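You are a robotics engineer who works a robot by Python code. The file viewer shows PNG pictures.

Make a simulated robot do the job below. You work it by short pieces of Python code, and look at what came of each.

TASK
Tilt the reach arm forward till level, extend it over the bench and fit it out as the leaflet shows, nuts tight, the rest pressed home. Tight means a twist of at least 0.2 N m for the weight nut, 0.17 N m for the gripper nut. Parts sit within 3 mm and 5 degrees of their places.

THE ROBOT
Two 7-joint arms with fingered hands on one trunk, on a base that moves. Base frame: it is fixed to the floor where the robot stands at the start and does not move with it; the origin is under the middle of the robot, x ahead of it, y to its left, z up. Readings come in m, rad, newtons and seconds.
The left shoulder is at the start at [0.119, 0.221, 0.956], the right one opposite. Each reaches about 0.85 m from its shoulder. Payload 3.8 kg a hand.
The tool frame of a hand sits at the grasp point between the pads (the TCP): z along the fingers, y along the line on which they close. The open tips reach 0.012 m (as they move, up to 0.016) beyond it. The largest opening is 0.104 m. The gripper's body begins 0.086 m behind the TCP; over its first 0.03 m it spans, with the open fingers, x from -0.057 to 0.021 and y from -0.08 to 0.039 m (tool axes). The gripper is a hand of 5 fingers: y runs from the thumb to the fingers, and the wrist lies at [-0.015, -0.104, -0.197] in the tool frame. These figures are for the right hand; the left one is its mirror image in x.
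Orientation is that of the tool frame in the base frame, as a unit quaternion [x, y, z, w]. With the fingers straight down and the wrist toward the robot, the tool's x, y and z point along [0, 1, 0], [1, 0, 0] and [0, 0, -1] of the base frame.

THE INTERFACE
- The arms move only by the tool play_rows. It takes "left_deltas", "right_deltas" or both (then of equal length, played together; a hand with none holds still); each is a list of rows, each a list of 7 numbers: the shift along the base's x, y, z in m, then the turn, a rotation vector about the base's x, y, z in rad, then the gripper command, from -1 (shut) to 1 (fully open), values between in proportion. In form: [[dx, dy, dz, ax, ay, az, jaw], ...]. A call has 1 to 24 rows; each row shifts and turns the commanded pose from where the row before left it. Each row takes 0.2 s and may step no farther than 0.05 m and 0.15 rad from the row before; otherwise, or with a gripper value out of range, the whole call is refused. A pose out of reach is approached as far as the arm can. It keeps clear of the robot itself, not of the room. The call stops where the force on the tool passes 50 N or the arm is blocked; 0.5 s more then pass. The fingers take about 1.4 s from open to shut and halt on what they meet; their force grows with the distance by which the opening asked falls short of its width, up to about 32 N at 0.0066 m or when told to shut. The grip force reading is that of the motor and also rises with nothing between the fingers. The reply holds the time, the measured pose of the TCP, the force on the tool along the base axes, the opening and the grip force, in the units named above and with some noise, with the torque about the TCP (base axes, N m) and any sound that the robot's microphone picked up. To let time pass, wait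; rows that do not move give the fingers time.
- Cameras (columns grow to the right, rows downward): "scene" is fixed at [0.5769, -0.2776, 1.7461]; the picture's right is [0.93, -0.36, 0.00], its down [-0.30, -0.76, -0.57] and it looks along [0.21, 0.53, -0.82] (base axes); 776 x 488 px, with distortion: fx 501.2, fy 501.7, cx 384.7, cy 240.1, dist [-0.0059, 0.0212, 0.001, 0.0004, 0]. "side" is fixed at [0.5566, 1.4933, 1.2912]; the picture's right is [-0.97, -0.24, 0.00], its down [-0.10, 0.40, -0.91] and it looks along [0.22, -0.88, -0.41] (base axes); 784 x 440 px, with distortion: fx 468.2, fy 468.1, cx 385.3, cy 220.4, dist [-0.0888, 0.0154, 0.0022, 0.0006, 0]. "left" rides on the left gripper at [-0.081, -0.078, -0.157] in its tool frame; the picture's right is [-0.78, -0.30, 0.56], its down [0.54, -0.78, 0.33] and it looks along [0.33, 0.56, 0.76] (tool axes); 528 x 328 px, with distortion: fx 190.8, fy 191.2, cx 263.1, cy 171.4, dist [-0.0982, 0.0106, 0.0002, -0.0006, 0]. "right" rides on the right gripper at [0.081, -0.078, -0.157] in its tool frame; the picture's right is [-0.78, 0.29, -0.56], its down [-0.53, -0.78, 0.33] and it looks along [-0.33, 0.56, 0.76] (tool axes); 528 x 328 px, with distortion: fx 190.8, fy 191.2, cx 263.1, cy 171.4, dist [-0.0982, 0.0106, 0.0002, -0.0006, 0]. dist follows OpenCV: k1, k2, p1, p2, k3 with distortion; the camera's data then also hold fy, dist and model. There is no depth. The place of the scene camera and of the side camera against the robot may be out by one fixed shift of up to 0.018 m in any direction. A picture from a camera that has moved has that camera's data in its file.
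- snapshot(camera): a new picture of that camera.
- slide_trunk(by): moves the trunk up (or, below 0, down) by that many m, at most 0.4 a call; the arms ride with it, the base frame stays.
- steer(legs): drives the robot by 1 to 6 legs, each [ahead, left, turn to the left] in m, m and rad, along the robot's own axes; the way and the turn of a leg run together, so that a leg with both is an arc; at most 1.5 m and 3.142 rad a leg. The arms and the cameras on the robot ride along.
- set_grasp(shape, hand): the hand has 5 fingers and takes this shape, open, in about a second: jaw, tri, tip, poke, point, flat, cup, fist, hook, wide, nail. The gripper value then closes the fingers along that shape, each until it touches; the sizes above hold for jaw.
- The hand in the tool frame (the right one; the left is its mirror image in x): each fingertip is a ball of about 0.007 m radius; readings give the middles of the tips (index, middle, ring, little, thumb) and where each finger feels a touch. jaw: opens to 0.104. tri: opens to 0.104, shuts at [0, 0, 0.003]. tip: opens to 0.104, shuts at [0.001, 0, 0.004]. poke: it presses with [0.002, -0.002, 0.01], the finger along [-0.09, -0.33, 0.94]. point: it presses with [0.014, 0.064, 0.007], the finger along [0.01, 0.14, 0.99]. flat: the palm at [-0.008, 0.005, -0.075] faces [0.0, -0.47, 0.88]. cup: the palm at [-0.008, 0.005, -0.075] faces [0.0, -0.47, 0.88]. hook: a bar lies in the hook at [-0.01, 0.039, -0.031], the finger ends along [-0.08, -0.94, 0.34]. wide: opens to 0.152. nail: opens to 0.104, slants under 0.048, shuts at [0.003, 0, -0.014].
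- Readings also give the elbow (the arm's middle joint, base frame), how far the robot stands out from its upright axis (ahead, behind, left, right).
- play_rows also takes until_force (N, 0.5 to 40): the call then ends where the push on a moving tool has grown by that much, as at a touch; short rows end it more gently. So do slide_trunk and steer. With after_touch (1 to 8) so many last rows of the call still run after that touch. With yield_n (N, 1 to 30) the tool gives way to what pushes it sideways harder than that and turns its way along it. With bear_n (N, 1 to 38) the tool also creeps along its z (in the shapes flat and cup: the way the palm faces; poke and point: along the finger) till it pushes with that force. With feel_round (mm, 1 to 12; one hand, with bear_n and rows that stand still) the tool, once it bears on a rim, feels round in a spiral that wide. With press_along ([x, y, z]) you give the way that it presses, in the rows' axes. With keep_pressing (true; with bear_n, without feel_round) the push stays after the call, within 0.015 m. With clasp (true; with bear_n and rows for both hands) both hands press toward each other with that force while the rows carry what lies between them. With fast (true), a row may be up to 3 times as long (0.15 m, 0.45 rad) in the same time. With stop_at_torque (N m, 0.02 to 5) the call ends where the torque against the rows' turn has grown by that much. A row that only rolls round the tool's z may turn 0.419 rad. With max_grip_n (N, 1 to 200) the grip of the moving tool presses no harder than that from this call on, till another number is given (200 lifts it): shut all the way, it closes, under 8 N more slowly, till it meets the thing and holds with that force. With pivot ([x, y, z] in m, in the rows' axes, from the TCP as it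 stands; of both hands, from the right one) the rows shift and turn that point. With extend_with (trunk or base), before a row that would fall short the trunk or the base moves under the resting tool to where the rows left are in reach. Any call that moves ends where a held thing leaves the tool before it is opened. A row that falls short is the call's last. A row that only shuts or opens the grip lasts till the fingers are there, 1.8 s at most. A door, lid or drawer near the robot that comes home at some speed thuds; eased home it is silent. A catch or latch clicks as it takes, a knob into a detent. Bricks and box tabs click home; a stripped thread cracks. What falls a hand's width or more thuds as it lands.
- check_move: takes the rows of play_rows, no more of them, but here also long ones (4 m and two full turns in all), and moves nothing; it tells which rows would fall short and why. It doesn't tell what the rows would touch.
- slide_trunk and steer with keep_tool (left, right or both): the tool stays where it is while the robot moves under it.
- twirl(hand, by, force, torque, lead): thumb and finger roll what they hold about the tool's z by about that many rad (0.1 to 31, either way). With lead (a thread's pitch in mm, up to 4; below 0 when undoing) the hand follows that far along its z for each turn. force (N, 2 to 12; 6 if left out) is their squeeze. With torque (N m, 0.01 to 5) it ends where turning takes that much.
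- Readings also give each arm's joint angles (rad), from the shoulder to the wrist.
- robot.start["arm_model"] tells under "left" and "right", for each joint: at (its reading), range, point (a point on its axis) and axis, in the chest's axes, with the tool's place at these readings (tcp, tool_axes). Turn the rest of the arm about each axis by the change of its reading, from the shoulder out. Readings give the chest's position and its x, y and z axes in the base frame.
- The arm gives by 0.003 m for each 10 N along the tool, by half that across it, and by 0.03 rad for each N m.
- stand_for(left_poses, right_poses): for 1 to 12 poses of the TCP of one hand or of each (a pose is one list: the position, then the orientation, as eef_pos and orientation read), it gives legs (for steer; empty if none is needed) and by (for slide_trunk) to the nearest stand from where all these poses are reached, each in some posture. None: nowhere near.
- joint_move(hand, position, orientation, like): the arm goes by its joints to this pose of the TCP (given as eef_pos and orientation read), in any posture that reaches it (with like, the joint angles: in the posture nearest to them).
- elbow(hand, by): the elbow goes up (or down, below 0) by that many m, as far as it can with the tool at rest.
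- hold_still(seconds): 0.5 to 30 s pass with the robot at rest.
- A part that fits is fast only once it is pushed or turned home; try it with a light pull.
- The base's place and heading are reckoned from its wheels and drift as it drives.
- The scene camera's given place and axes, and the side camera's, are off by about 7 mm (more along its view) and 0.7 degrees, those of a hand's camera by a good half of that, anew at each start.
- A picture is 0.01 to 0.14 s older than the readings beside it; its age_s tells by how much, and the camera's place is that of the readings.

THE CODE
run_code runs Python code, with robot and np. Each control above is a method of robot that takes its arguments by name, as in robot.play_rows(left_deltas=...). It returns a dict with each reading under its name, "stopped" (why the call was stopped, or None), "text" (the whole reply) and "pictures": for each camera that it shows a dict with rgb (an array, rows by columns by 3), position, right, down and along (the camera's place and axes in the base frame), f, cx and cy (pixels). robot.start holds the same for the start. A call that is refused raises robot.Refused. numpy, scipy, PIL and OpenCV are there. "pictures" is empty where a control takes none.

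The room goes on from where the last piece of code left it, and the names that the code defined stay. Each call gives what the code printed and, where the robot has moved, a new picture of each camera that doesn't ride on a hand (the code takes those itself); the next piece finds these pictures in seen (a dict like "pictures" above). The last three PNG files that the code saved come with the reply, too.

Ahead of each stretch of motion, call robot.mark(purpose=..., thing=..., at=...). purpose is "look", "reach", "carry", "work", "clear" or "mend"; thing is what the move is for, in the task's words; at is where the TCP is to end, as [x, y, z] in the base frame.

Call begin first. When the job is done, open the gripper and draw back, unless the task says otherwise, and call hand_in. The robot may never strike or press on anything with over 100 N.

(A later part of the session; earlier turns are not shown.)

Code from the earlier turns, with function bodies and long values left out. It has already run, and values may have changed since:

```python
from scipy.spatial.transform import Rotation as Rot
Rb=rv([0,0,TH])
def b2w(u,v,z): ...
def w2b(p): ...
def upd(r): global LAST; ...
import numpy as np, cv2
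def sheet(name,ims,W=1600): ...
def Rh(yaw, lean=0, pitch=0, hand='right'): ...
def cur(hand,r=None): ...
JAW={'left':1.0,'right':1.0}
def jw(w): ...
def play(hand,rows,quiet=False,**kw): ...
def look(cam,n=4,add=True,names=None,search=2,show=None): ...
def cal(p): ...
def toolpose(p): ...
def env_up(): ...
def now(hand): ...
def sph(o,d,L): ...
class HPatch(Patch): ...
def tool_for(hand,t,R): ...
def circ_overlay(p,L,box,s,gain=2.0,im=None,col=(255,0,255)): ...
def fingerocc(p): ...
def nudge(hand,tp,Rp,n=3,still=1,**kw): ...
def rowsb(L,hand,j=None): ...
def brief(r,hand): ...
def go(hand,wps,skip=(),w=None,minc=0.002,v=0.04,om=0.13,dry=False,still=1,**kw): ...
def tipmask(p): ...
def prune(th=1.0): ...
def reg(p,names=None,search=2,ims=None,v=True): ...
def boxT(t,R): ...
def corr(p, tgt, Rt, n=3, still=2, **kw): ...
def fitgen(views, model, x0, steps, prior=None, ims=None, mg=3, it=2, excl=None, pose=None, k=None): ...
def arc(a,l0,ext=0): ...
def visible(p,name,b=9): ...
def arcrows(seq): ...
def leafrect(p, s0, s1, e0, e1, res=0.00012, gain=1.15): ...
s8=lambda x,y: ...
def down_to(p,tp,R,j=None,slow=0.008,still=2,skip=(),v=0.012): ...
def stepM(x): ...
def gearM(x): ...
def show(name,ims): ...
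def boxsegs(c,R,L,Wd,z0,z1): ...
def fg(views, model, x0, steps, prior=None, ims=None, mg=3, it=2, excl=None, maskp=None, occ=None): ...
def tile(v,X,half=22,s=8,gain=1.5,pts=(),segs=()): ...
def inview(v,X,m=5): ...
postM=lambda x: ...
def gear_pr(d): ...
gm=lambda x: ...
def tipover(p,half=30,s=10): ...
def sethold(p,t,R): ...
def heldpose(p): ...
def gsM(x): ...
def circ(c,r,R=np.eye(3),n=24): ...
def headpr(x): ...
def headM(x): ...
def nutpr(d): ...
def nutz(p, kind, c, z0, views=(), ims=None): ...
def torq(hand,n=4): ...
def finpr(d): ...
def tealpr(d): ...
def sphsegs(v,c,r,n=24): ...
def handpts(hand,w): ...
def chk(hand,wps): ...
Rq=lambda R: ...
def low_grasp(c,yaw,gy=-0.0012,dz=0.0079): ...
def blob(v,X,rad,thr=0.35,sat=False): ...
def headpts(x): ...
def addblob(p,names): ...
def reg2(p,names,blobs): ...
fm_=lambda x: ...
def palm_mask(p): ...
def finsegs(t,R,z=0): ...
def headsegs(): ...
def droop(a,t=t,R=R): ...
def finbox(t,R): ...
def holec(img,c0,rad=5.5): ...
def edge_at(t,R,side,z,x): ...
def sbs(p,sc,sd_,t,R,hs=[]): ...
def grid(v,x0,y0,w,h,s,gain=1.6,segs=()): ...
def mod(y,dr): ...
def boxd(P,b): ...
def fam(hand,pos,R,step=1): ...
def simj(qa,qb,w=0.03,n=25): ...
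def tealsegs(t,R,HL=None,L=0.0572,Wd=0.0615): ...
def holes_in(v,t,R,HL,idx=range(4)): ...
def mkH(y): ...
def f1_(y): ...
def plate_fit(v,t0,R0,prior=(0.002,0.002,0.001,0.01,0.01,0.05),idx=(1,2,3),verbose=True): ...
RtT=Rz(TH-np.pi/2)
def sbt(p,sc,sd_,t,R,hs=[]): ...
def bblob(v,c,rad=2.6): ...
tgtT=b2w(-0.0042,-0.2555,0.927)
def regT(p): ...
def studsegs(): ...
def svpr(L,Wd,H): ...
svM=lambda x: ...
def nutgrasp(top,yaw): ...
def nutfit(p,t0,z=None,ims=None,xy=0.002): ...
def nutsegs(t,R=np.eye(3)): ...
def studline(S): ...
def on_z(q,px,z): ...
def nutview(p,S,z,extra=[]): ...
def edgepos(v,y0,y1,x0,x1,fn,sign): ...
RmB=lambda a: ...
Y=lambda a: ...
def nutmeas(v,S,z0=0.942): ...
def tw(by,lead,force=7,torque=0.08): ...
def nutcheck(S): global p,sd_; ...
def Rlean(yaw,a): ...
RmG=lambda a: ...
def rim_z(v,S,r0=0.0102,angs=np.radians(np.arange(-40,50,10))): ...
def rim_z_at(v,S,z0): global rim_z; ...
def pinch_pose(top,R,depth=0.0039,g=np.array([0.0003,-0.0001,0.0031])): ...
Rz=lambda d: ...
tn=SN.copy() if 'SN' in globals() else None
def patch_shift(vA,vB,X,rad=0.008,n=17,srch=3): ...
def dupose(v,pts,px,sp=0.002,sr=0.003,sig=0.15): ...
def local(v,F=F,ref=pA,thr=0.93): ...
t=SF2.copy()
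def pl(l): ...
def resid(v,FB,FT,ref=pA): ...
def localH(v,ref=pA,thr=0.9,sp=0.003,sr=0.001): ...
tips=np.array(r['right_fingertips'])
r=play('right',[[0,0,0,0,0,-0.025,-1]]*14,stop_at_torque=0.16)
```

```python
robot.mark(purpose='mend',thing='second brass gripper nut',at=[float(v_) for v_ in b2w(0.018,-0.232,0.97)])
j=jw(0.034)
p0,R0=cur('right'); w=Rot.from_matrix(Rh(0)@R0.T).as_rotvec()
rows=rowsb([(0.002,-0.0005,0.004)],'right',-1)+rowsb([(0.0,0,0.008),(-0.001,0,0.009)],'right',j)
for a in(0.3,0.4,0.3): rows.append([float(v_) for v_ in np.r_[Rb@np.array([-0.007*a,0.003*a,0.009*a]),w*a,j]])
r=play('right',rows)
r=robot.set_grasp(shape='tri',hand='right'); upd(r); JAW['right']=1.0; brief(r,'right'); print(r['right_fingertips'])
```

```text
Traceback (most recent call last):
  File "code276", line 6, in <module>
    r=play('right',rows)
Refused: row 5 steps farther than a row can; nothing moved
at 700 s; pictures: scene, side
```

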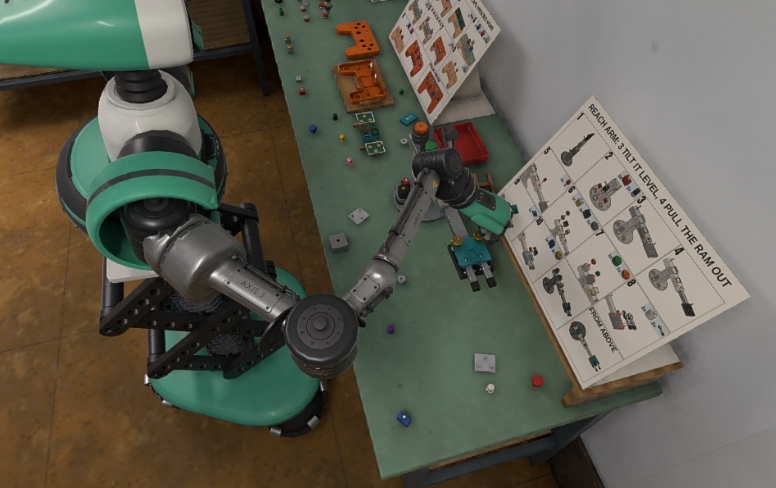

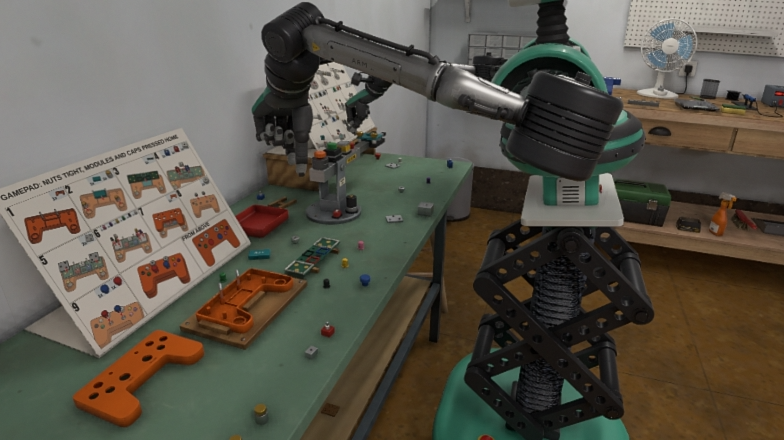

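```python
p0,R0=cur('right'); w=Rot.from_matrix(Rh(-8)@R0.T).as_rotvec()
rows=rowsb([(0.002,-0.0005,0.004)],'right',-1)+rowsb([(0.0,0,0.008),(-0.001,0,0.009)],'right',j)
for a in(0.3,0.4,0.3): rows.append([float(v_) for v_ in np.r_[Rb@np.array([-0.007*a,0.003*a,0.009*a]),w*a,j]])
r=play('right',rows)
r=robot.set_grasp(shape='tri',hand='right'); upd(r); JAW['right']=1.0; brief(r,'right'); print(r['right_fingertips'])
pB=look('right',4,add=False); x,qq=localH(pB)
sheet('a.png',[tile(pB,tgtT,55,7,1.8,segs=nutsegs(t-x[:3])+nutsegs(tn-x[:3])+tealsegs(tgtT-x[:3],RtT)),tile(pB,t,110,3.5,1.6)])
```

```text
right t 701.8  | b [ 0.015  -0.2302  0.9714] yaw -7.9 z [-0.001 -0.001 -1.   ] F [-0.2  0.1  0.5]  T [ 0.01  0.03 -0.01] w 0.0339 g 0.0 tips [[-0.2, 23.3, 4.2], [-0.2, -25.3, 3.4]] elb [-0.33 -0.45  1.12] q [ 1.57  1.03 -1.3   1.86  1.01 -1.36  0.98]
right t 702.7  | b [ 0.015  -0.2302  0.9715] yaw -7.9 z [-0.001 -0.001 -1.   ] F [-0.7 -1.  -0.5]  T [ 0.01 -0.02  0.02] w 0.0958 g 0.1 tips [[8.1, 58.4, 2.8], [-0.2, -59.5, 1.6]] elb [-0.33 -0.45  1.12] q [ 1.57  1.03 -1.3   1.86  1.01 -1.36  0.98]
[[0.0081, 0.0584, 0.0028], [-0.0091, 0.0534, 0.0043], [-0.0252, -0.0076, -0.0564], [-0.0365, -0.0076, -0.0621], [-0.0002, -0.0595, 0.0016]]
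[('headcorner', np.float64(1.0)), ('headcorner2', np.float64(1.0)), ('ramroot', np.float64(0.99))] [ 0.65 -0.59 -0.64] [-0. -0. -0.] rms 0.04
tool in head frame [ 0.0151 -0.2308  0.9717] picture reading [ 0.0145 -0.2302  0.9723] move reading [ 0.015  -0.2302  0.9715]
at 703 s; pictures: scene, side, a.png
```

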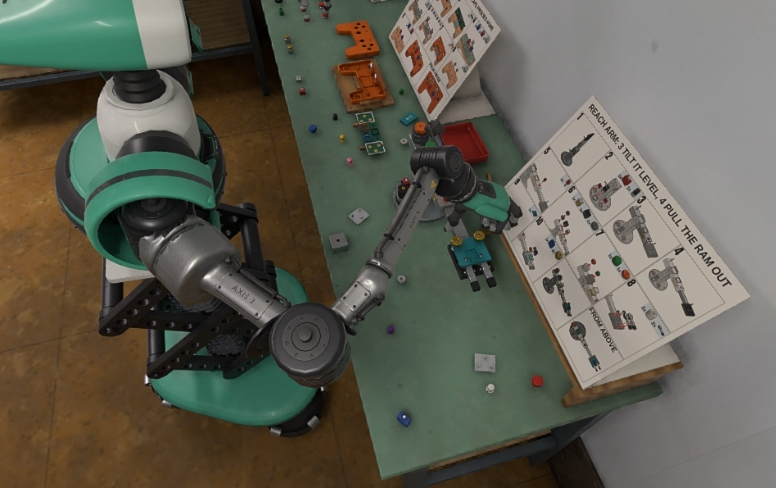

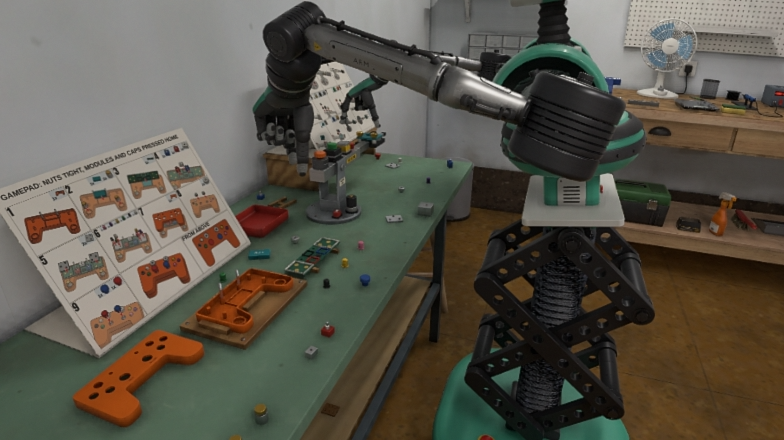

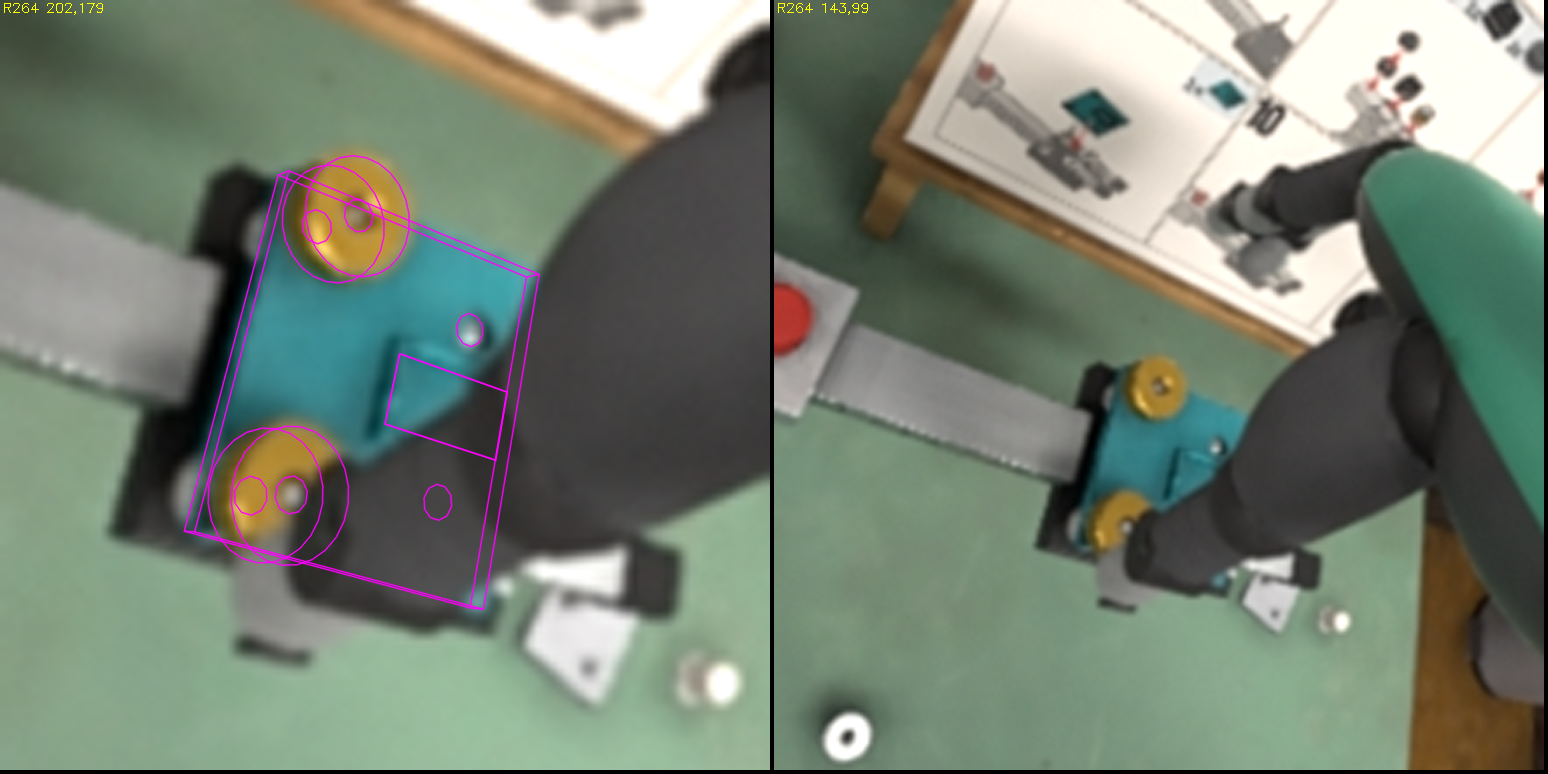

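```python
t0_,R0_=toolpose(pB); t0_=t0_+x[:3]
goalH=b2w(0.0184,-0.2350,0.9585); d=goalH-t0_
j=jw(0.030)
rows=[[float(v_) for v_ in np.r_[d[0]*a,d[1]*a,d[2]*b,0,0,0,j]] for a,b in[(0.2,0),(0.3,0.05),(0.3,0.1),(0.2,0.2),(0,0.35),(0,0.3)]]+[[0,0,0,0,0,0,j]]*2
r=play('right',rows); print(np.round(np.array(r['right_fingertips'])*1e3,1).tolist())
pB=look('right',4,add=False); x,qq=localH(pB)
sheet('a.png',[tile(pB,t,55,7,1.8,segs=nutsegs(t-x[:3])+nutsegs(tn-x[:3]))])
```

```text
right t 704.6  | b [ 0.0171 -0.2338  0.9579] yaw -7.9 z [-0.001 -0.001 -1.   ] F [ 0.4  0.1 -0.1] Fm [ 0.5  0.2 -0.5] T [ 0.01 -0.02 -0.01] w 0.0283 g 0.1 tips [[8.2, 19.8, 4.3], [0.1, -19.0, 1.9]] elb [-0.33 -0.45  1.11] q [ 1.55  1.04 -1.31  1.86  0.99 -1.33  0.98]
[[8.2, 19.8, 4.3], [-8.9, 19.5, 2.8], [-25.4, -7.5, -56.0], [-36.5, -7.6, -62.1], [0.1, -19.0, 1.9]]
[('nutN', np.float64(0.96)), ('pivN', np.float64(0.96)), ('headcorner', np.float64(1.0)), ('headcorner2', np.float64(1.0)), ('platecorner', np.float64(0.96)), ('ramroot', np.float64(0.98))] [ 0.54  0.6  -0.35] [-0.  -0.   0.2] rms 0.07
tool in head frame [ 0.0178 -0.2343  0.9588] picture reading [ 0.0172 -0.2349  0.9592] move reading [ 0.0171 -0.2338  0.9579]
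at 705 s; pictures: scene, side, a.png
```

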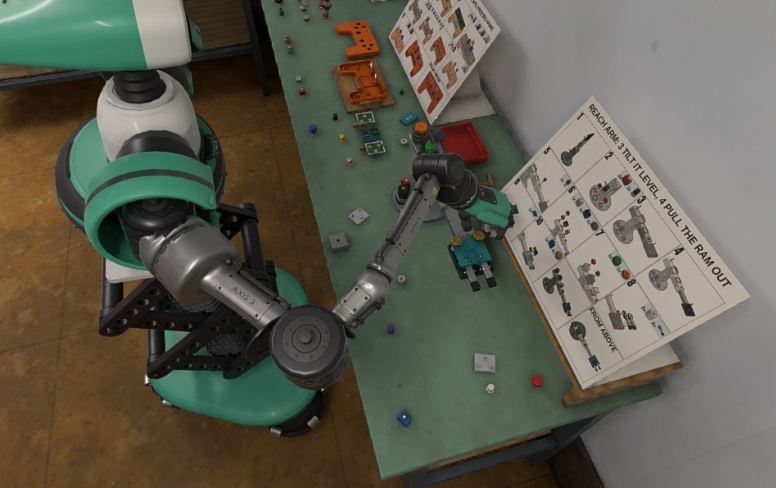

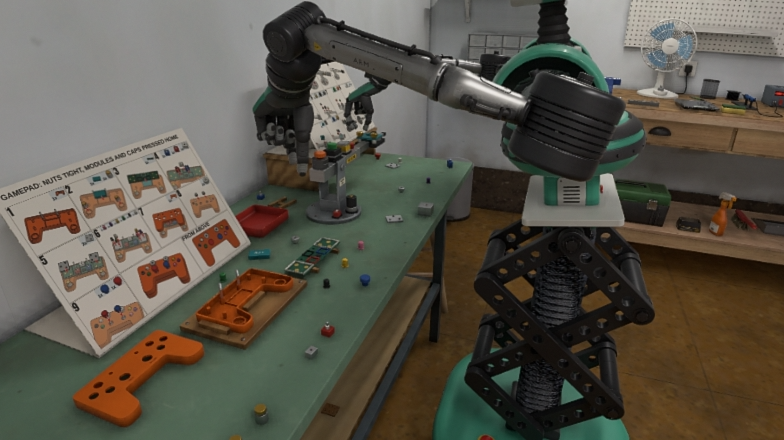

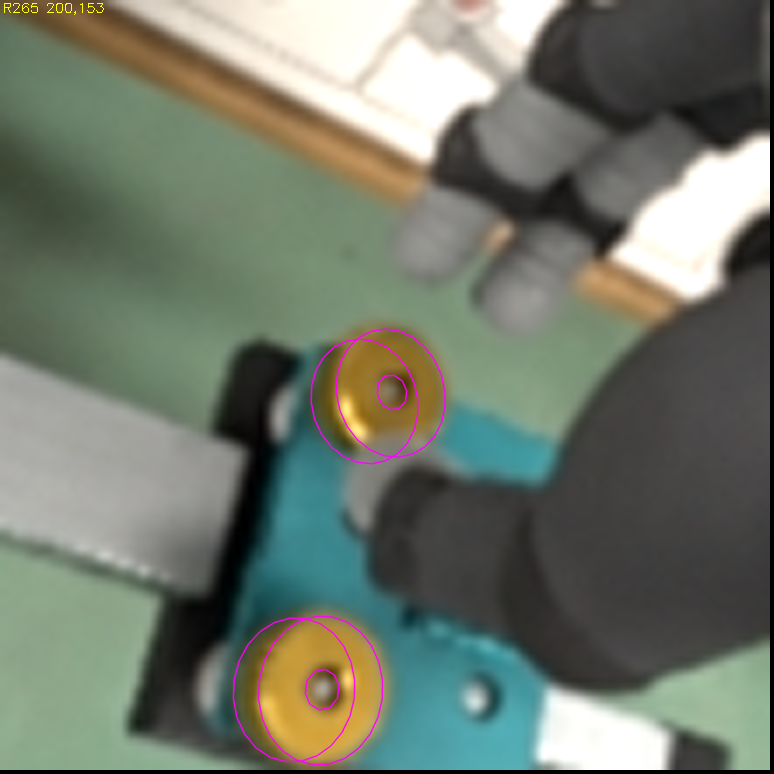

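```python
t0_,R0_=toolpose(pB); t0_=t0_+x[:3]
goalH=b2w(0.0171,-0.2346,0.9410); d=goalH-t0_
rows=[[float(v_) for v_ in np.r_[d[0]*a,d[1]*a,d[2]*b,0,0,0,j]] for a,b in[(0.6,0.2),(0.4,0.3),(0,0.3),(0,0.2)]]+[[0,0,0,0,0,0,j]]*2
r=play('right',rows)
pB=look('right',4,add=False); x,qq=localH(pB)
sheet('a.png',[tile(pB,t,32,11,1.8,segs=nutsegs(t-x[:3]))])
```

```text
right t 706.2  | b [ 0.0169 -0.2339  0.9415] yaw -7.9 z [-0.001 -0.001 -1.   ] F [-0.3  0.6 -0.6] Fm [ 0.1 -0.  -0. ] T [0.02 0.03 0.  ] w 0.0295 g 0.1 tips [[8.1, 21.6, 3.9], [-0.2, -22.5, 3.6]] elb [-0.33 -0.45  1.11] q [ 1.52  1.04 -1.32  1.86  0.96 -1.3   1.  ]
[('nutN', np.float64(0.95)), ('headcorner', np.float64(0.99)), ('headcorner2', np.float64(0.99)), ('ramroot', np.float64(0.98))] [ 0.85  0.3  -1.27] [-0.2 -0.   0. ] rms 0.11
tool in head frame [ 0.0177 -0.235   0.9412] picture reading [ 0.0168 -0.2353  0.9425] move reading [ 0.0169 -0.2339  0.9415]
at 706 s; pictures: scene, side, a.png
```

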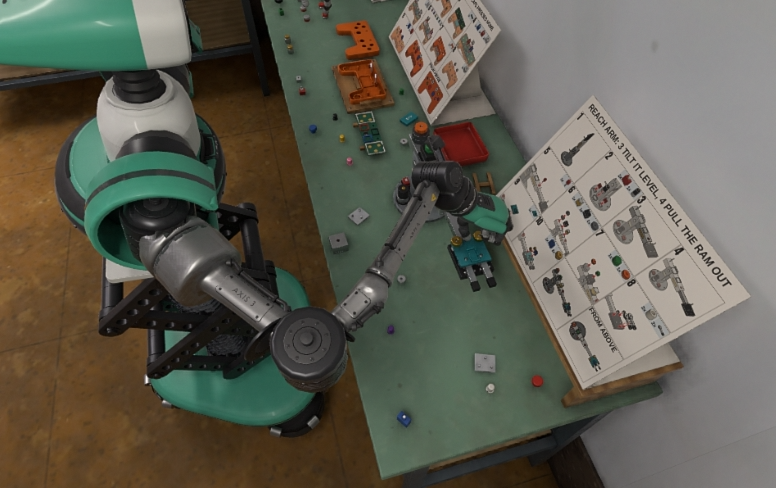

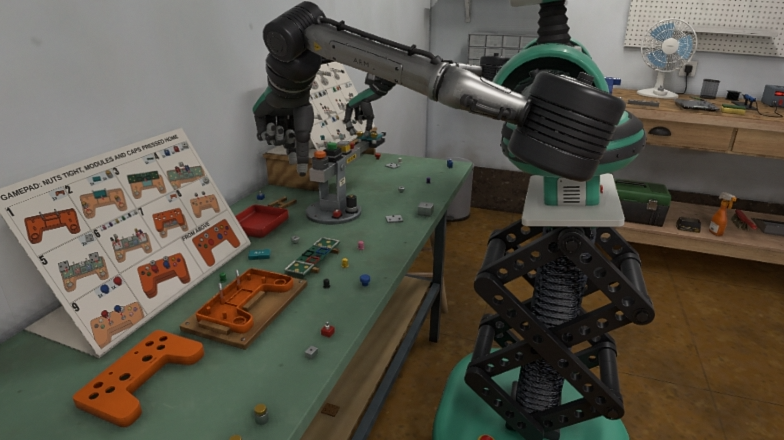

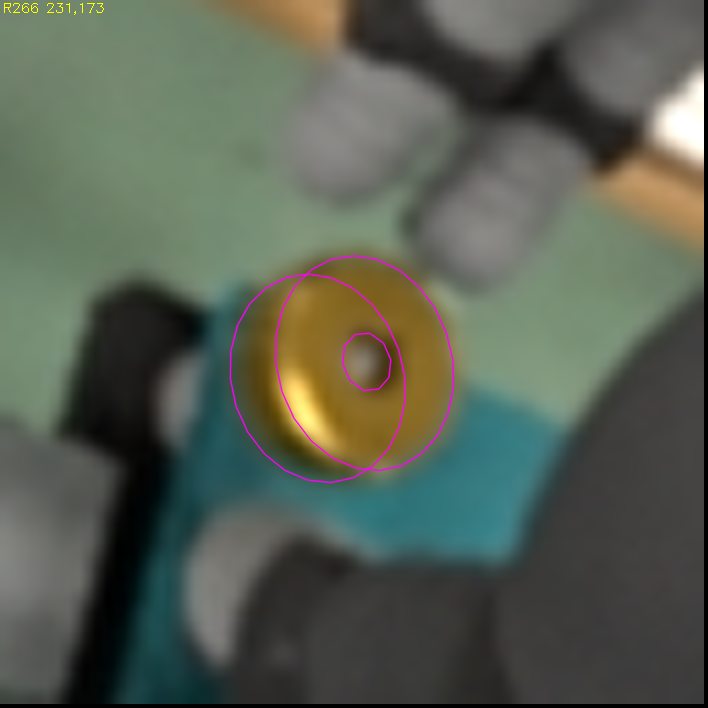

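```python
robot.mark(purpose='work',thing='second brass gripper nut',at=[float(v_) for v_ in cur('right')[0]])
r=play('right',[[0,0,0,0,0,0,-1]]*3,max_grip_n=6); print(np.round(np.array(r['right_fingertips'])*1e3,1).tolist())
tips=np.array(r['right_fingertips'])
if tips[4,1]<-0.0125 and tips[0,1]>0.008 and tips[1,1]>0.008:
    r=play('right',[[0,0,0,0,0,0,-1]]*2,max_grip_n=18); print(np.round(np.array(r['right_fingertips'])*1e3,1).tolist())
```

```text
right t 707.9  | b [ 0.0172 -0.2339  0.9411] yaw -7.8 z [-0.001 -0.001 -1.   ] F [ 0.5 -1.1 -0.8] Fm [ 0.6 -0.3  0.1] T [-0.04 -0.    0.03] w 0.0123 g 4.9 tips [[9.1, 13.1, 4.3], [0.9, -14.2, 2.4]] elb [-0.33 -0.45  1.11] q [ 1.52  1.04 -1.32  1.86  0.96 -1.3   1.  ]
   > right_touch: [[0.0057, 0.0088, 0.0045], [-0.0057, 0.0082, 0.0051], -, -, [0.0001, -0.0086, 0.0032]]
[[9.1, 13.1, 4.3], [-9.7, 12.8, 5.3], [-24.6, -6.5, -59.5], [-36.1, -8.2, -66.0], [0.9, -14.2, 2.4]]
right t 708.8  | b [ 0.0171 -0.2337  0.9411] yaw -7.8 z [-0.001 -0.001 -1.   ] F [-0.5  0.3  0.9] Fm [ 0.2 -0.3  0. ] T [0.02 0.   0.01] w 0.011 g 12.4 tips [[7.9, 12.3, 4.5], [0.1, -13.9, 2.7]] elb [-0.33 -0.45  1.11] q [ 1.52  1.04 -1.32  1.86  0.96 -1.3   1.  ]
   > right_touch: [[0.006, 0.0085, 0.0039], [-0.0072, 0.008, 0.0039], -, -, [-0.0003, -0.0088, 0.0031]]
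[[7.9, 12.3, 4.5], [-8.6, 11.9, 3.4], [-25.1, -5.4, -64.7], [-36.9, -6.0, -70.8], [0.1, -13.9, 2.7]]
at 709 s; pictures: scene, side
```

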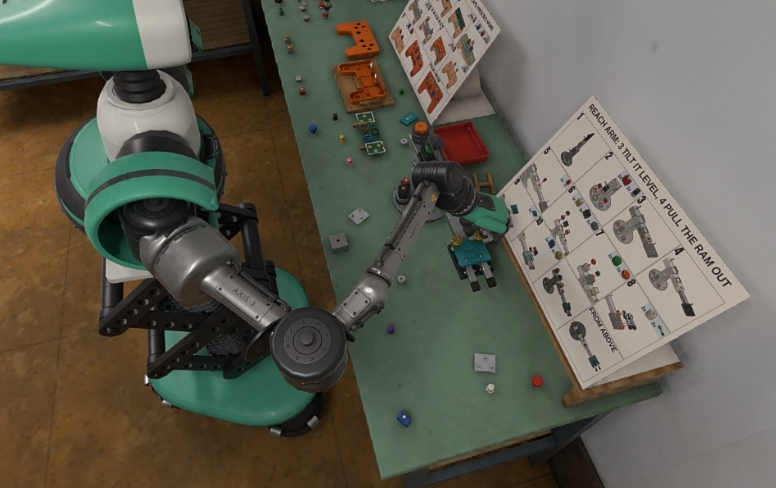

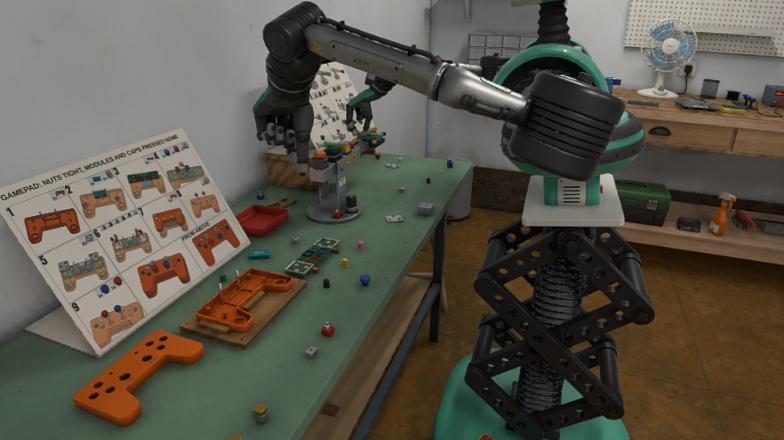

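```python
r=play('right',[[0,0,0,0,0,0,-1]]*3,max_grip_n=32); print(np.round(np.array(r['right_fingertips'])*1e3,1).tolist())
def st(r):
    tips=np.array(r['right_fingertips'])*1e3; R=Rot.from_quat(r['right_orientation']).as_matrix(); y=R[:,1]@Rb
    print(r['time_s'],'yaw %.1f'%np.degrees(np.arctan2(y[1],y[0])),'Tz',r['right_ft_torque'][2],'F',np.round(np.array(r['right_wrist_force'])@R,1),'g',r['right_finger_force'],np.round(tips[[0,1,4]],1).tolist(),r['stopped'],r.get('heard'))
    return tips
piv=[float(v_) for v_ in Rb@np.array([0.00095,-0.0004,0])]
tips=np.array(r['right_fingertips'])*1e3
if tips[4,1]<-11 and abs(tips[4,0])<3:
    for i in range(4):
        r=play('right',[[0,0,0,0,0,-0.03,-1],[0,0,0,0,0,0,-1]],quiet=True,pivot=piv); tips=st(r)
        if r['stopped'] or r['right_ft_torque'][2]>0.17 or tips[4,1]>-11 or abs(tips[4,0])>3.5: break
```

```text
right t 709.6  | b [ 0.0167 -0.2341  0.941 ] yaw -7.8 z [-0.001 -0.001 -1.   ] F [-0.9 -0.4  0.1] Fm [-0.5 -0.8 -0.2] T [ 0.01 -0.02  0.04] w 0.01 g 22.2 tips [[9.6, 11.5, 2.4], [0.4, -13.4, 3.0]] elb [-0.33 -0.45  1.11] q [ 1.52  1.04 -1.32  1.86  0.96 -1.3   1.  ]
   > right_touch: [[0.007, 0.0073, 0.0039], [-0.0066, 0.009, 0.0034], -, -, [0.0002, -0.0092, 0.0036]]
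[[9.6, 11.5, 2.4], [-8.6, 11.9, 3.4], [-25.1, -5.4, -64.7], [-36.5, -6.2, -71.6], [0.4, -13.4, 3.0]]
710.5 yaw -9.7 Tz 0.02 F [-1.4 -2.5 -0.5] g 32.0 [[10.0, 12.2, 4.3], [-10.9, 7.6, 3.1], [0.1, -13.2, 2.9]] None None
711.0 yaw -11.1 Tz 0.06 F [-5.3 -2.6  0. ] g 31.8 [[9.8, 13.1, 4.0], [-9.5, 9.3, 3.5], [0.1, -13.2, 2.9]] None None
712.0 yaw -13.3 Tz -0.1 F [-5.  -1.3  0.1] g 32.3 [[11.2, 13.0, 3.3], [-5.3, 8.3, 3.2], [0.1, -13.2, 2.9]] None None
712.4 yaw -15.2 Tz -0.04 F [-6.4 -2.7 -0.7] g 31.9 [[12.9, 12.3, 2.1], [-6.5, 8.5, 3.0], [-0.3, -12.9, 2.7]] None None
at 712 s; pictures: scene, side
```

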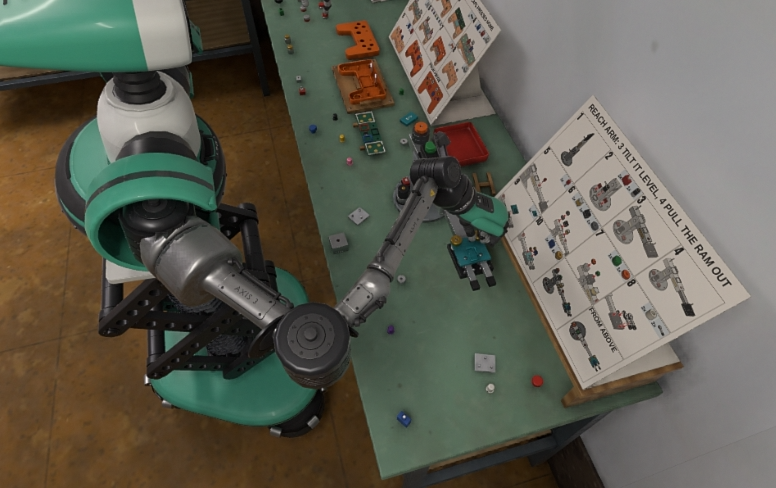

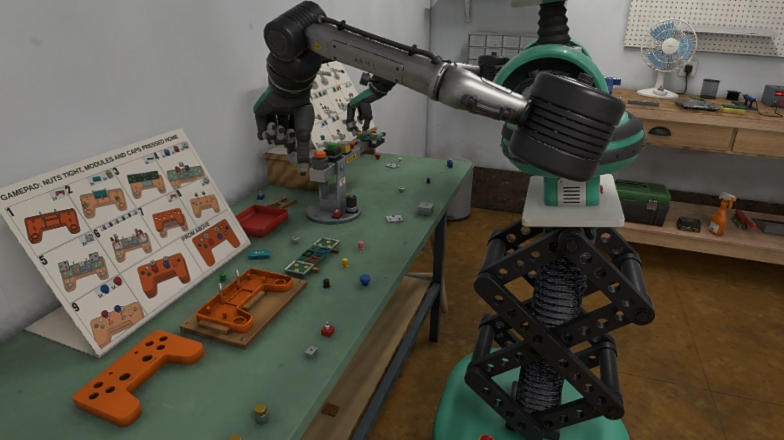

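```python
print(r['text'])
pB0=pB; pB=look('right',4,add=False); x,qq=localH(pB)
sheet('a.png',[tile(pB0,t,32,11,1.8),tile(pB,t,32,11,1.8,segs=nutsegs(t-x[:3]))])
```

```text
time_s: 712.4
left_eef_pos: [0.8549, 0.842, 1.0614]
left_orientation: [0.944, 0.33, -0.001, -0.004]
left_wrist_force: [-0.5, 0.0, 0.9]
left_ft_torque: [0.01, -0.02, 0.02]
left_gripper_width: 0.0429
left_finger_force: 0.2
left_shape: tip
left_fingertips: [[0.0002, 0.0275, 0.004], [0.0079, -0.0048, -0.047], [0.0247, -0.0073, -0.0553], [0.0356, -0.0087, -0.0624], [-0.0005, -0.0292, 0.0032]]
left_joint angles: [1.279, 1.768, -0.838, 1.855, 2.126, -1.316, -0.66]
left_elbow: [0.4885, 0.9786, 1.1691]
right_eef_pos: [0.9594, 0.1689, 0.9405]
right_orientation: [0.826, 0.564, -0.001, -0.001]
right_wrist_force: [-4.8, -5.0, 0.7]
right_ft_torque: [-0.05, 0.03, -0.04]
right_gripper_width: 0.006
right_finger_force: 31.9
right_shape: tri
right_fingertips: [[0.0129, 0.0123, 0.0021], [-0.0065, 0.0085, 0.003], [-0.0251, -0.0054, -0.0647], [-0.0365, -0.0062, -0.0716], [-0.0003, -0.0129, 0.0027]]
right_touch: [[0.0094, 0.0087, 0.0032], [-0.0029, 0.0064, 0.0025], -, -, [0.0009, -0.0087, 0.0037]]
right_joint angles: [1.552, 1.019, -1.36, 1.857, 0.927, -1.368, 1.134]
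right_elbow: [0.592, -0.0035, 1.1138]
right joints allow a turn about the tool's z of: [2.443, -2.618]
trunk travel left (down, up): [-0.217, 0.239]
robot x, y, heading: [0.4107, 0.472, -0.094]
stands out: [0.624, 0.386, 0.57, 0.527]
chest position: [0.421, 0.4705, 1.1428]
chest axes: [[0.9837, -0.0963, -0.1516], [0.0976, 0.9952, 0.0009], [0.1508, -0.0156, 0.9884]]
[('nutN', np.float64(0.95)), ('headcorner', np.float64(0.99)), ('headcorner2', np.float64(1.0)), ('ramroot', np.float64(0.98))] [ 0.09 -2.48 -1.24] [-0.3  0.  -0.1] rms 0.21
tool in head frame [ 0.0168 -0.24    0.9408] picture reading [ 0.0167 -0.2376  0.942 ] move reading [ 0.017  -0.2366  0.9405]
at 712 s; pictures: a.png
```

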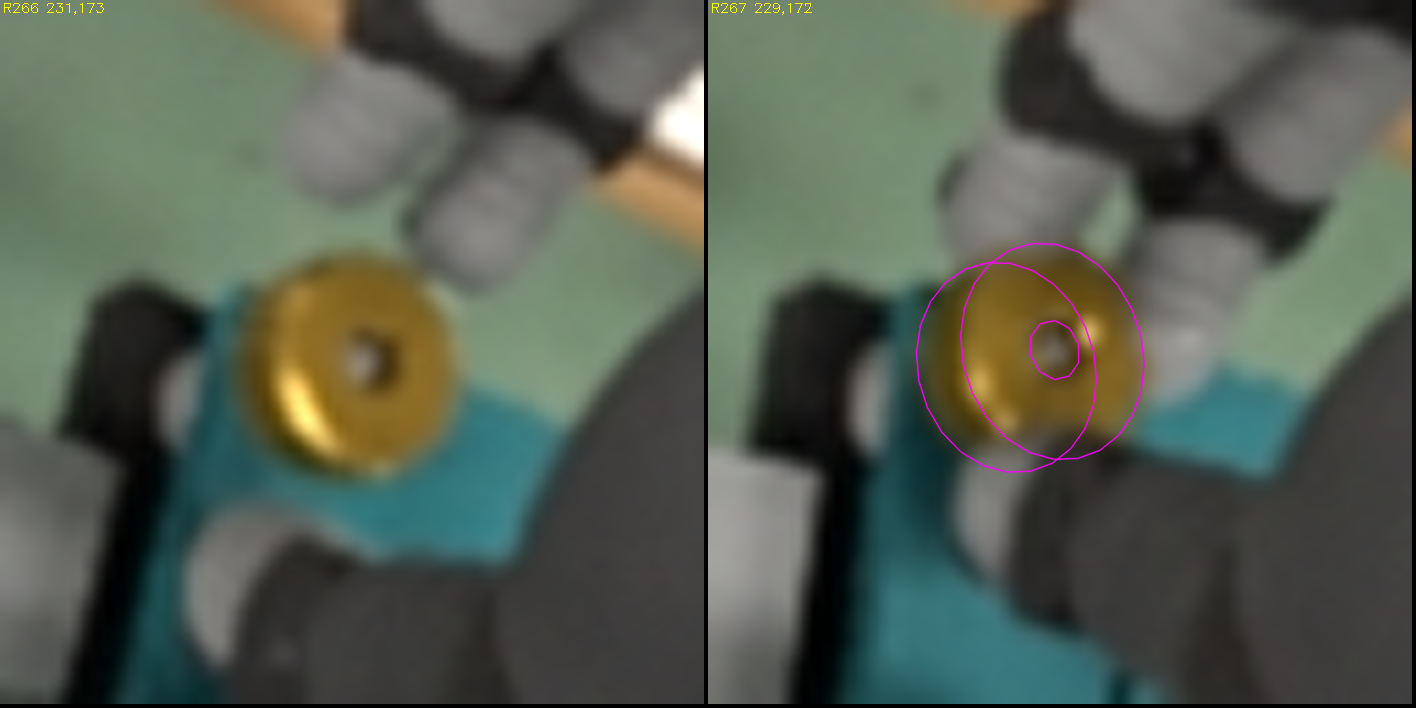

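```python
r=play('right',[[0,0,0,0,0,0,-1]]*2,max_grip_n=16,quiet=True); st(r); print(r['right_touch'],np.round(w2b(cur('right')[0]),4))
pB=look('right',4,add=False); x,qq=localH(pB)
sheet('a.png',[tile(pB,t,32,11,1.8,segs=nutsegs(t-x[:3]))])
```

```text
713.3 yaw -14.7 Tz 0.07 F [-4.3 -2.4 -0.8] g 17.4 [[10.4, 13.1, 3.7], [-8.4, 9.0, 3.1], [-0.7, -12.9, 2.8]] None None
[[0.0072, 0.0101, 0.0036], [-0.0063, 0.0057, 0.0033], None, None, [0.001, -0.009, 0.0014]] [ 0.0172 -0.235   0.9406]
[('nutN', np.float64(0.94)), ('headcorner', np.float64(0.99)), ('headcorner2', np.float64(0.99)), ('ramroot', np.float64(0.99))] [-0.44 -2.15 -0.48] [-0.3  0.  -0.1] rms 0.21
tool in head frame [ 0.0169 -0.2383  0.941 ] picture reading [ 0.0173 -0.2362  0.9415] move reading [ 0.0172 -0.235   0.9406]
at 713 s; pictures: scene, side, a.png
```

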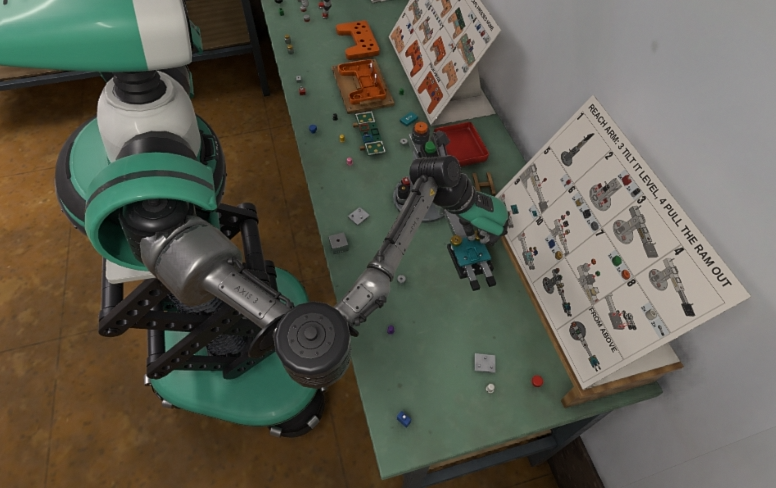

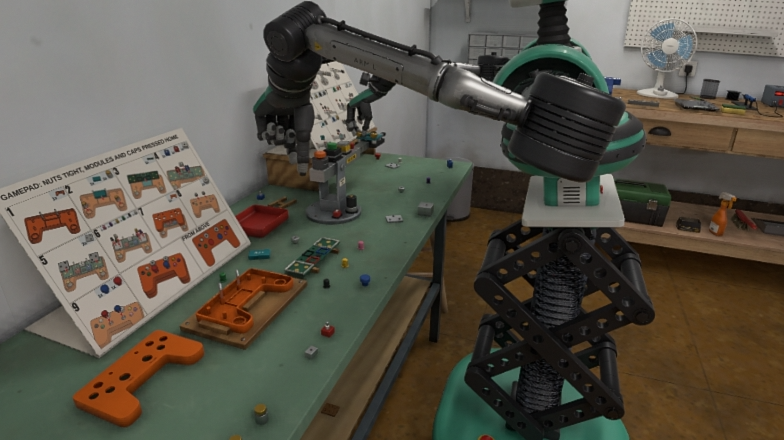

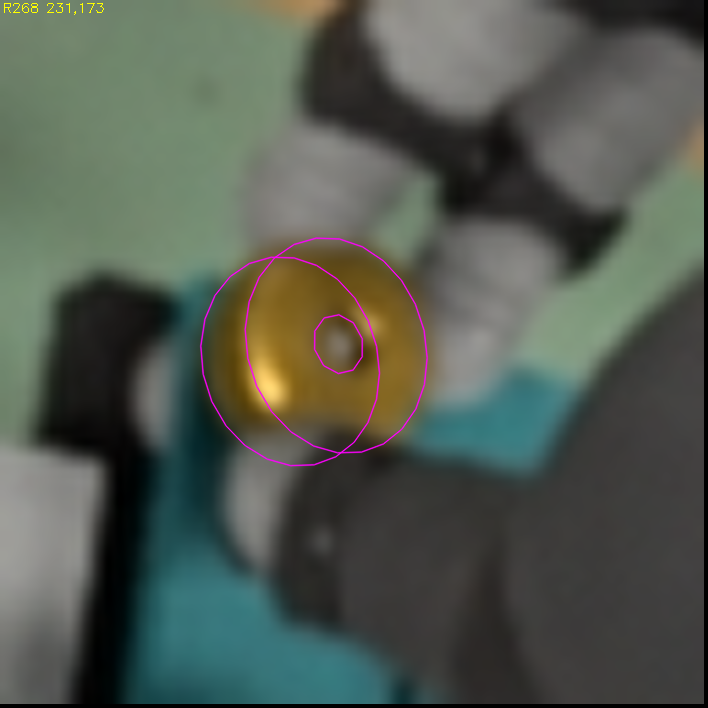

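```python
def twsteps(n,step=0.03,lim=0.19,c=(0.0033,0.0011)):
    global r
    for i in range(n):
        R=cur('right')[1]; piv=[float(v_) for v_ in R@np.array([c[0],c[1],0])]
        r=play('right',[[0,0,0,0,0,-step,-1],[0,0,0,0,0,0,-1]],quiet=True,pivot=piv); tips=st(r)
        if r['stopped'] or r['right_ft_torque'][2]>lim or tips[4,1]>-11 or abs(tips[4,0])>4.5: break
twsteps(4)
```

```text
713.9 yaw -16.0 Tz 0.06 F [-1.6 -1.  -0. ] g 15.9 [[8.9, 12.4, 4.4], [-8.4, 9.0, 3.1], [-0.1, -14.1, 3.4]] None None
714.4 yaw -18.1 Tz 0.06 F [-3.4 -2.5 -1.2] g 15.9 [[8.9, 12.4, 4.4], [-8.4, 9.0, 3.1], [-0.1, -14.1, 3.4]] None None
715.0 yaw -19.8 Tz 0.04 F [-4.  -2.8  0.2] g 15.5 [[8.9, 12.4, 4.4], [-8.4, 9.0, 3.1], [-0.1, -14.1, 3.4]] None None
715.7 yaw -21.6 Tz 0.04 F [-3.7 -1.5 -1. ] g 15.9 [[6.3, 13.0, 3.4], [-8.4, 9.0, 3.1], [-0.7, -15.0, 2.7]] None None
at 716 s; pictures: scene, side
```

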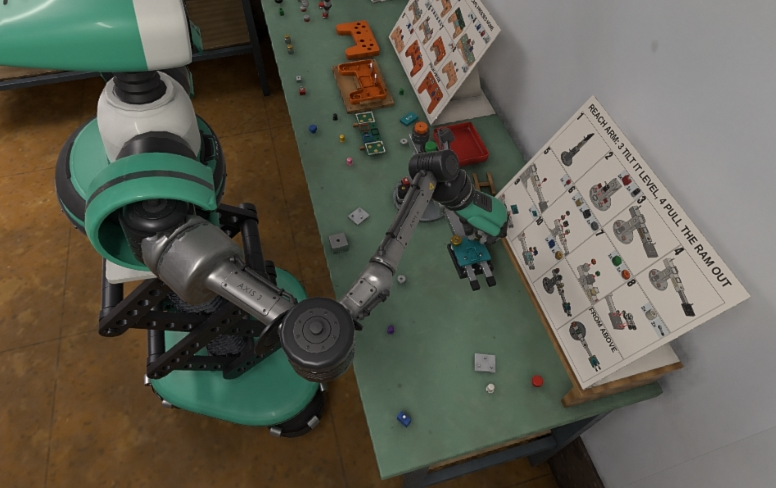

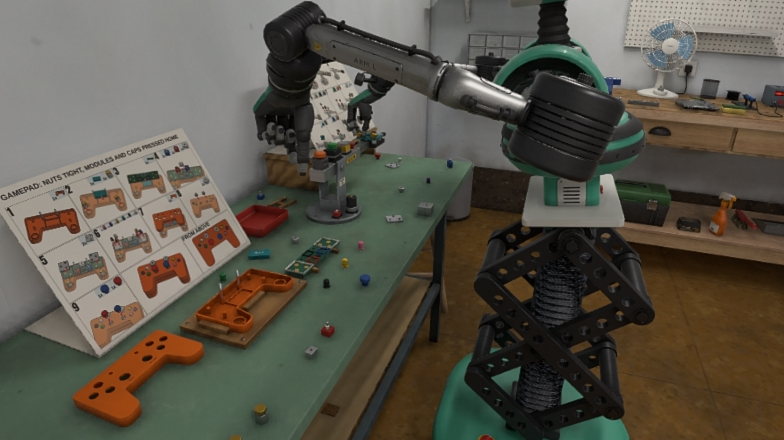

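```python
print(robot.check_move(right_deltas=[[0,0,0,0,0,-0.14,-1]]*3)['text'][:300])
twsteps(7,step=0.045,c=(0.0025,0.001))
```

```text
every row is in reach
right fingertips at the last pose, as now bent (base frame): [[0.973, 0.166, 0.937], [0.958, 0.159, 0.938], [0.937, 0.16, 1.006], [0.927, 0.153, 1.012], [0.95, 0.182, 0.938]]
716.1 yaw -24.1 Tz 0.08 F [-6.  -2.  -0.2] g 15.9 [[9.6, 12.7, 4.8], [-9.6, 9.2, 3.3], [-0.7, -15.0, 2.7]] None None
716.6 yaw -26.6 Tz 0.13 F [-5.8 -1.8 -1.3] g 16.7 [[7.9, 12.9, 4.1], [-9.0, 9.2, 2.8], [-0.7, -15.0, 2.7]] None None
717.3 yaw -29.3 Tz 0.11 F [-4.3 -0.4  0.2] g 15.8 [[8.3, 13.6, 3.9], [-9.0, 9.2, 2.8], [-1.3, -12.6, 2.4]] None None
717.8 yaw -31.6 Tz 0.14 F [-5.3 -2.6 -0.4] g 15.9 [[8.3, 13.6, 3.9], [-9.0, 9.2, 2.8], [-1.3, -12.6, 2.4]] None None
718.4 yaw -34.3 Tz 0.11 F [-4.9 -1.2  0.2] g 16.3 [[8.3, 13.6, 3.9], [-9.0, 9.2, 2.8], [-1.3, -12.6, 2.4]] None None
718.9 yaw -36.8 Tz 0.12 F [-6.2 -0.4 -0.8] g 16.5 [[8.3, 13.6, 3.9], [-9.0, 9.2, 2.8], [-0.8, -13.0, 1.7]] None None
719.4 yaw -39.4 Tz 0.12 F [-7.  -1.4 -0.7] g 15.9 [[8.3, 13.6, 3.9], [-9.0, 9.2, 2.8], [-0.8, -13.0, 1.7]] None None
at 719 s; pictures: scene, side
```

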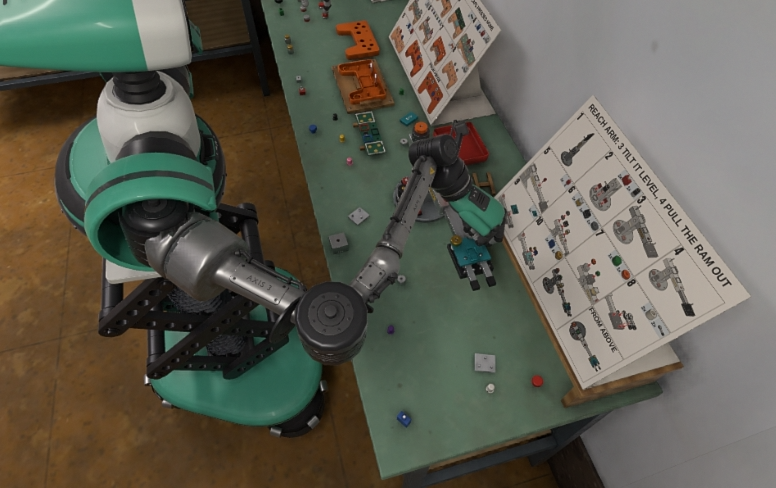

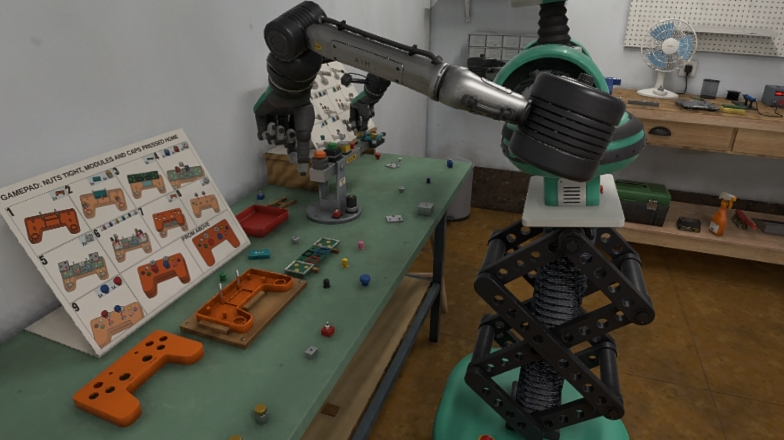

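```python
print(robot.check_move(right_deltas=[[0,0,0,0,0,-0.07,-1]]*6)['text'][:400]); print(r['right_joint angles'],r['right_touch'])
pB=look('right',4,add=False)
sheet('a.png',[tile(pB,t,32,11,1.8)])
print(np.round(on_z(cal(pB),[263.5,205.6],0.941)-toolpose(pB)[0],4))
```

```text
every row is in reach
right fingertips at the last pose, as now bent (base frame): [[0.971, 0.162, 0.937], [0.954, 0.161, 0.938], [0.934, 0.168, 1.006], [0.922, 0.165, 1.012], [0.954, 0.184, 0.939]]
[1.552, 0.88, -1.36, 1.798, 0.827, -1.672, 1.527] [[0.0064, 0.0101, 0.0038], [-0.0033, 0.0055, 0.0034], None, None, [0.0004, -0.0097, 0.0017]]
[0.0006 0.0003 0.0006]
at 719 s; pictures: scene, side, a.png
```

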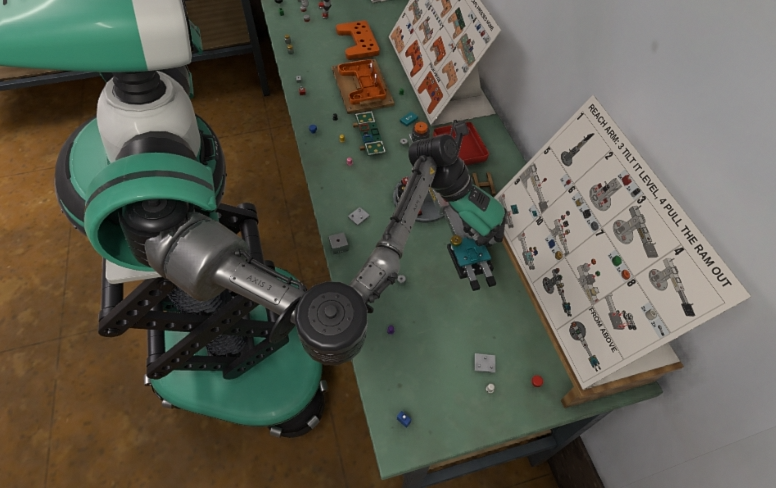

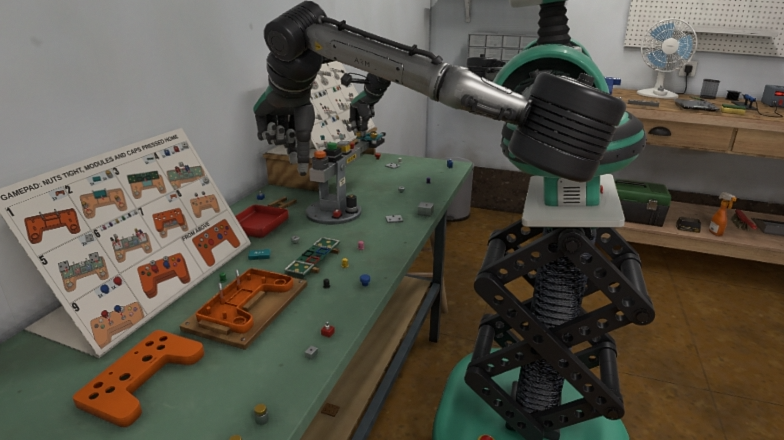

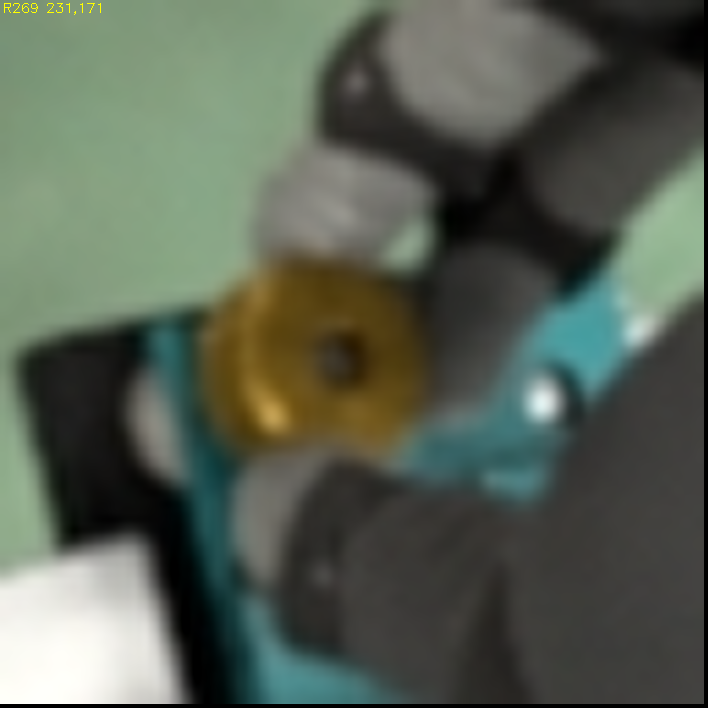

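```python
r=play('right',[[0,0,0,0,0,0,-1]]*2,max_grip_n=25,quiet=True); tips=st(r)
if tips[4,1]<-11 and abs(tips[4,0])<4.5: twsteps(3,step=0.035,c=(0.0035,0.001),lim=0.21)
```

```text
720.3 yaw -39.5 Tz 0.06 F [-8.6 -3.1 -1. ] g 25.5 [[5.3, 15.1, 3.3], [-9.2, 2.6, 2.0], [-0.5, -11.4, 2.1]] None None
721.2 yaw -41.6 Tz 0.09 F [-12.   -4.5   0.1] g 24.6 [[4.8, 15.3, 4.0], [-10.4, 3.4, 0.8], [0.3, -10.5, 1.3]] None None
at 721 s; pictures: scene, side
```

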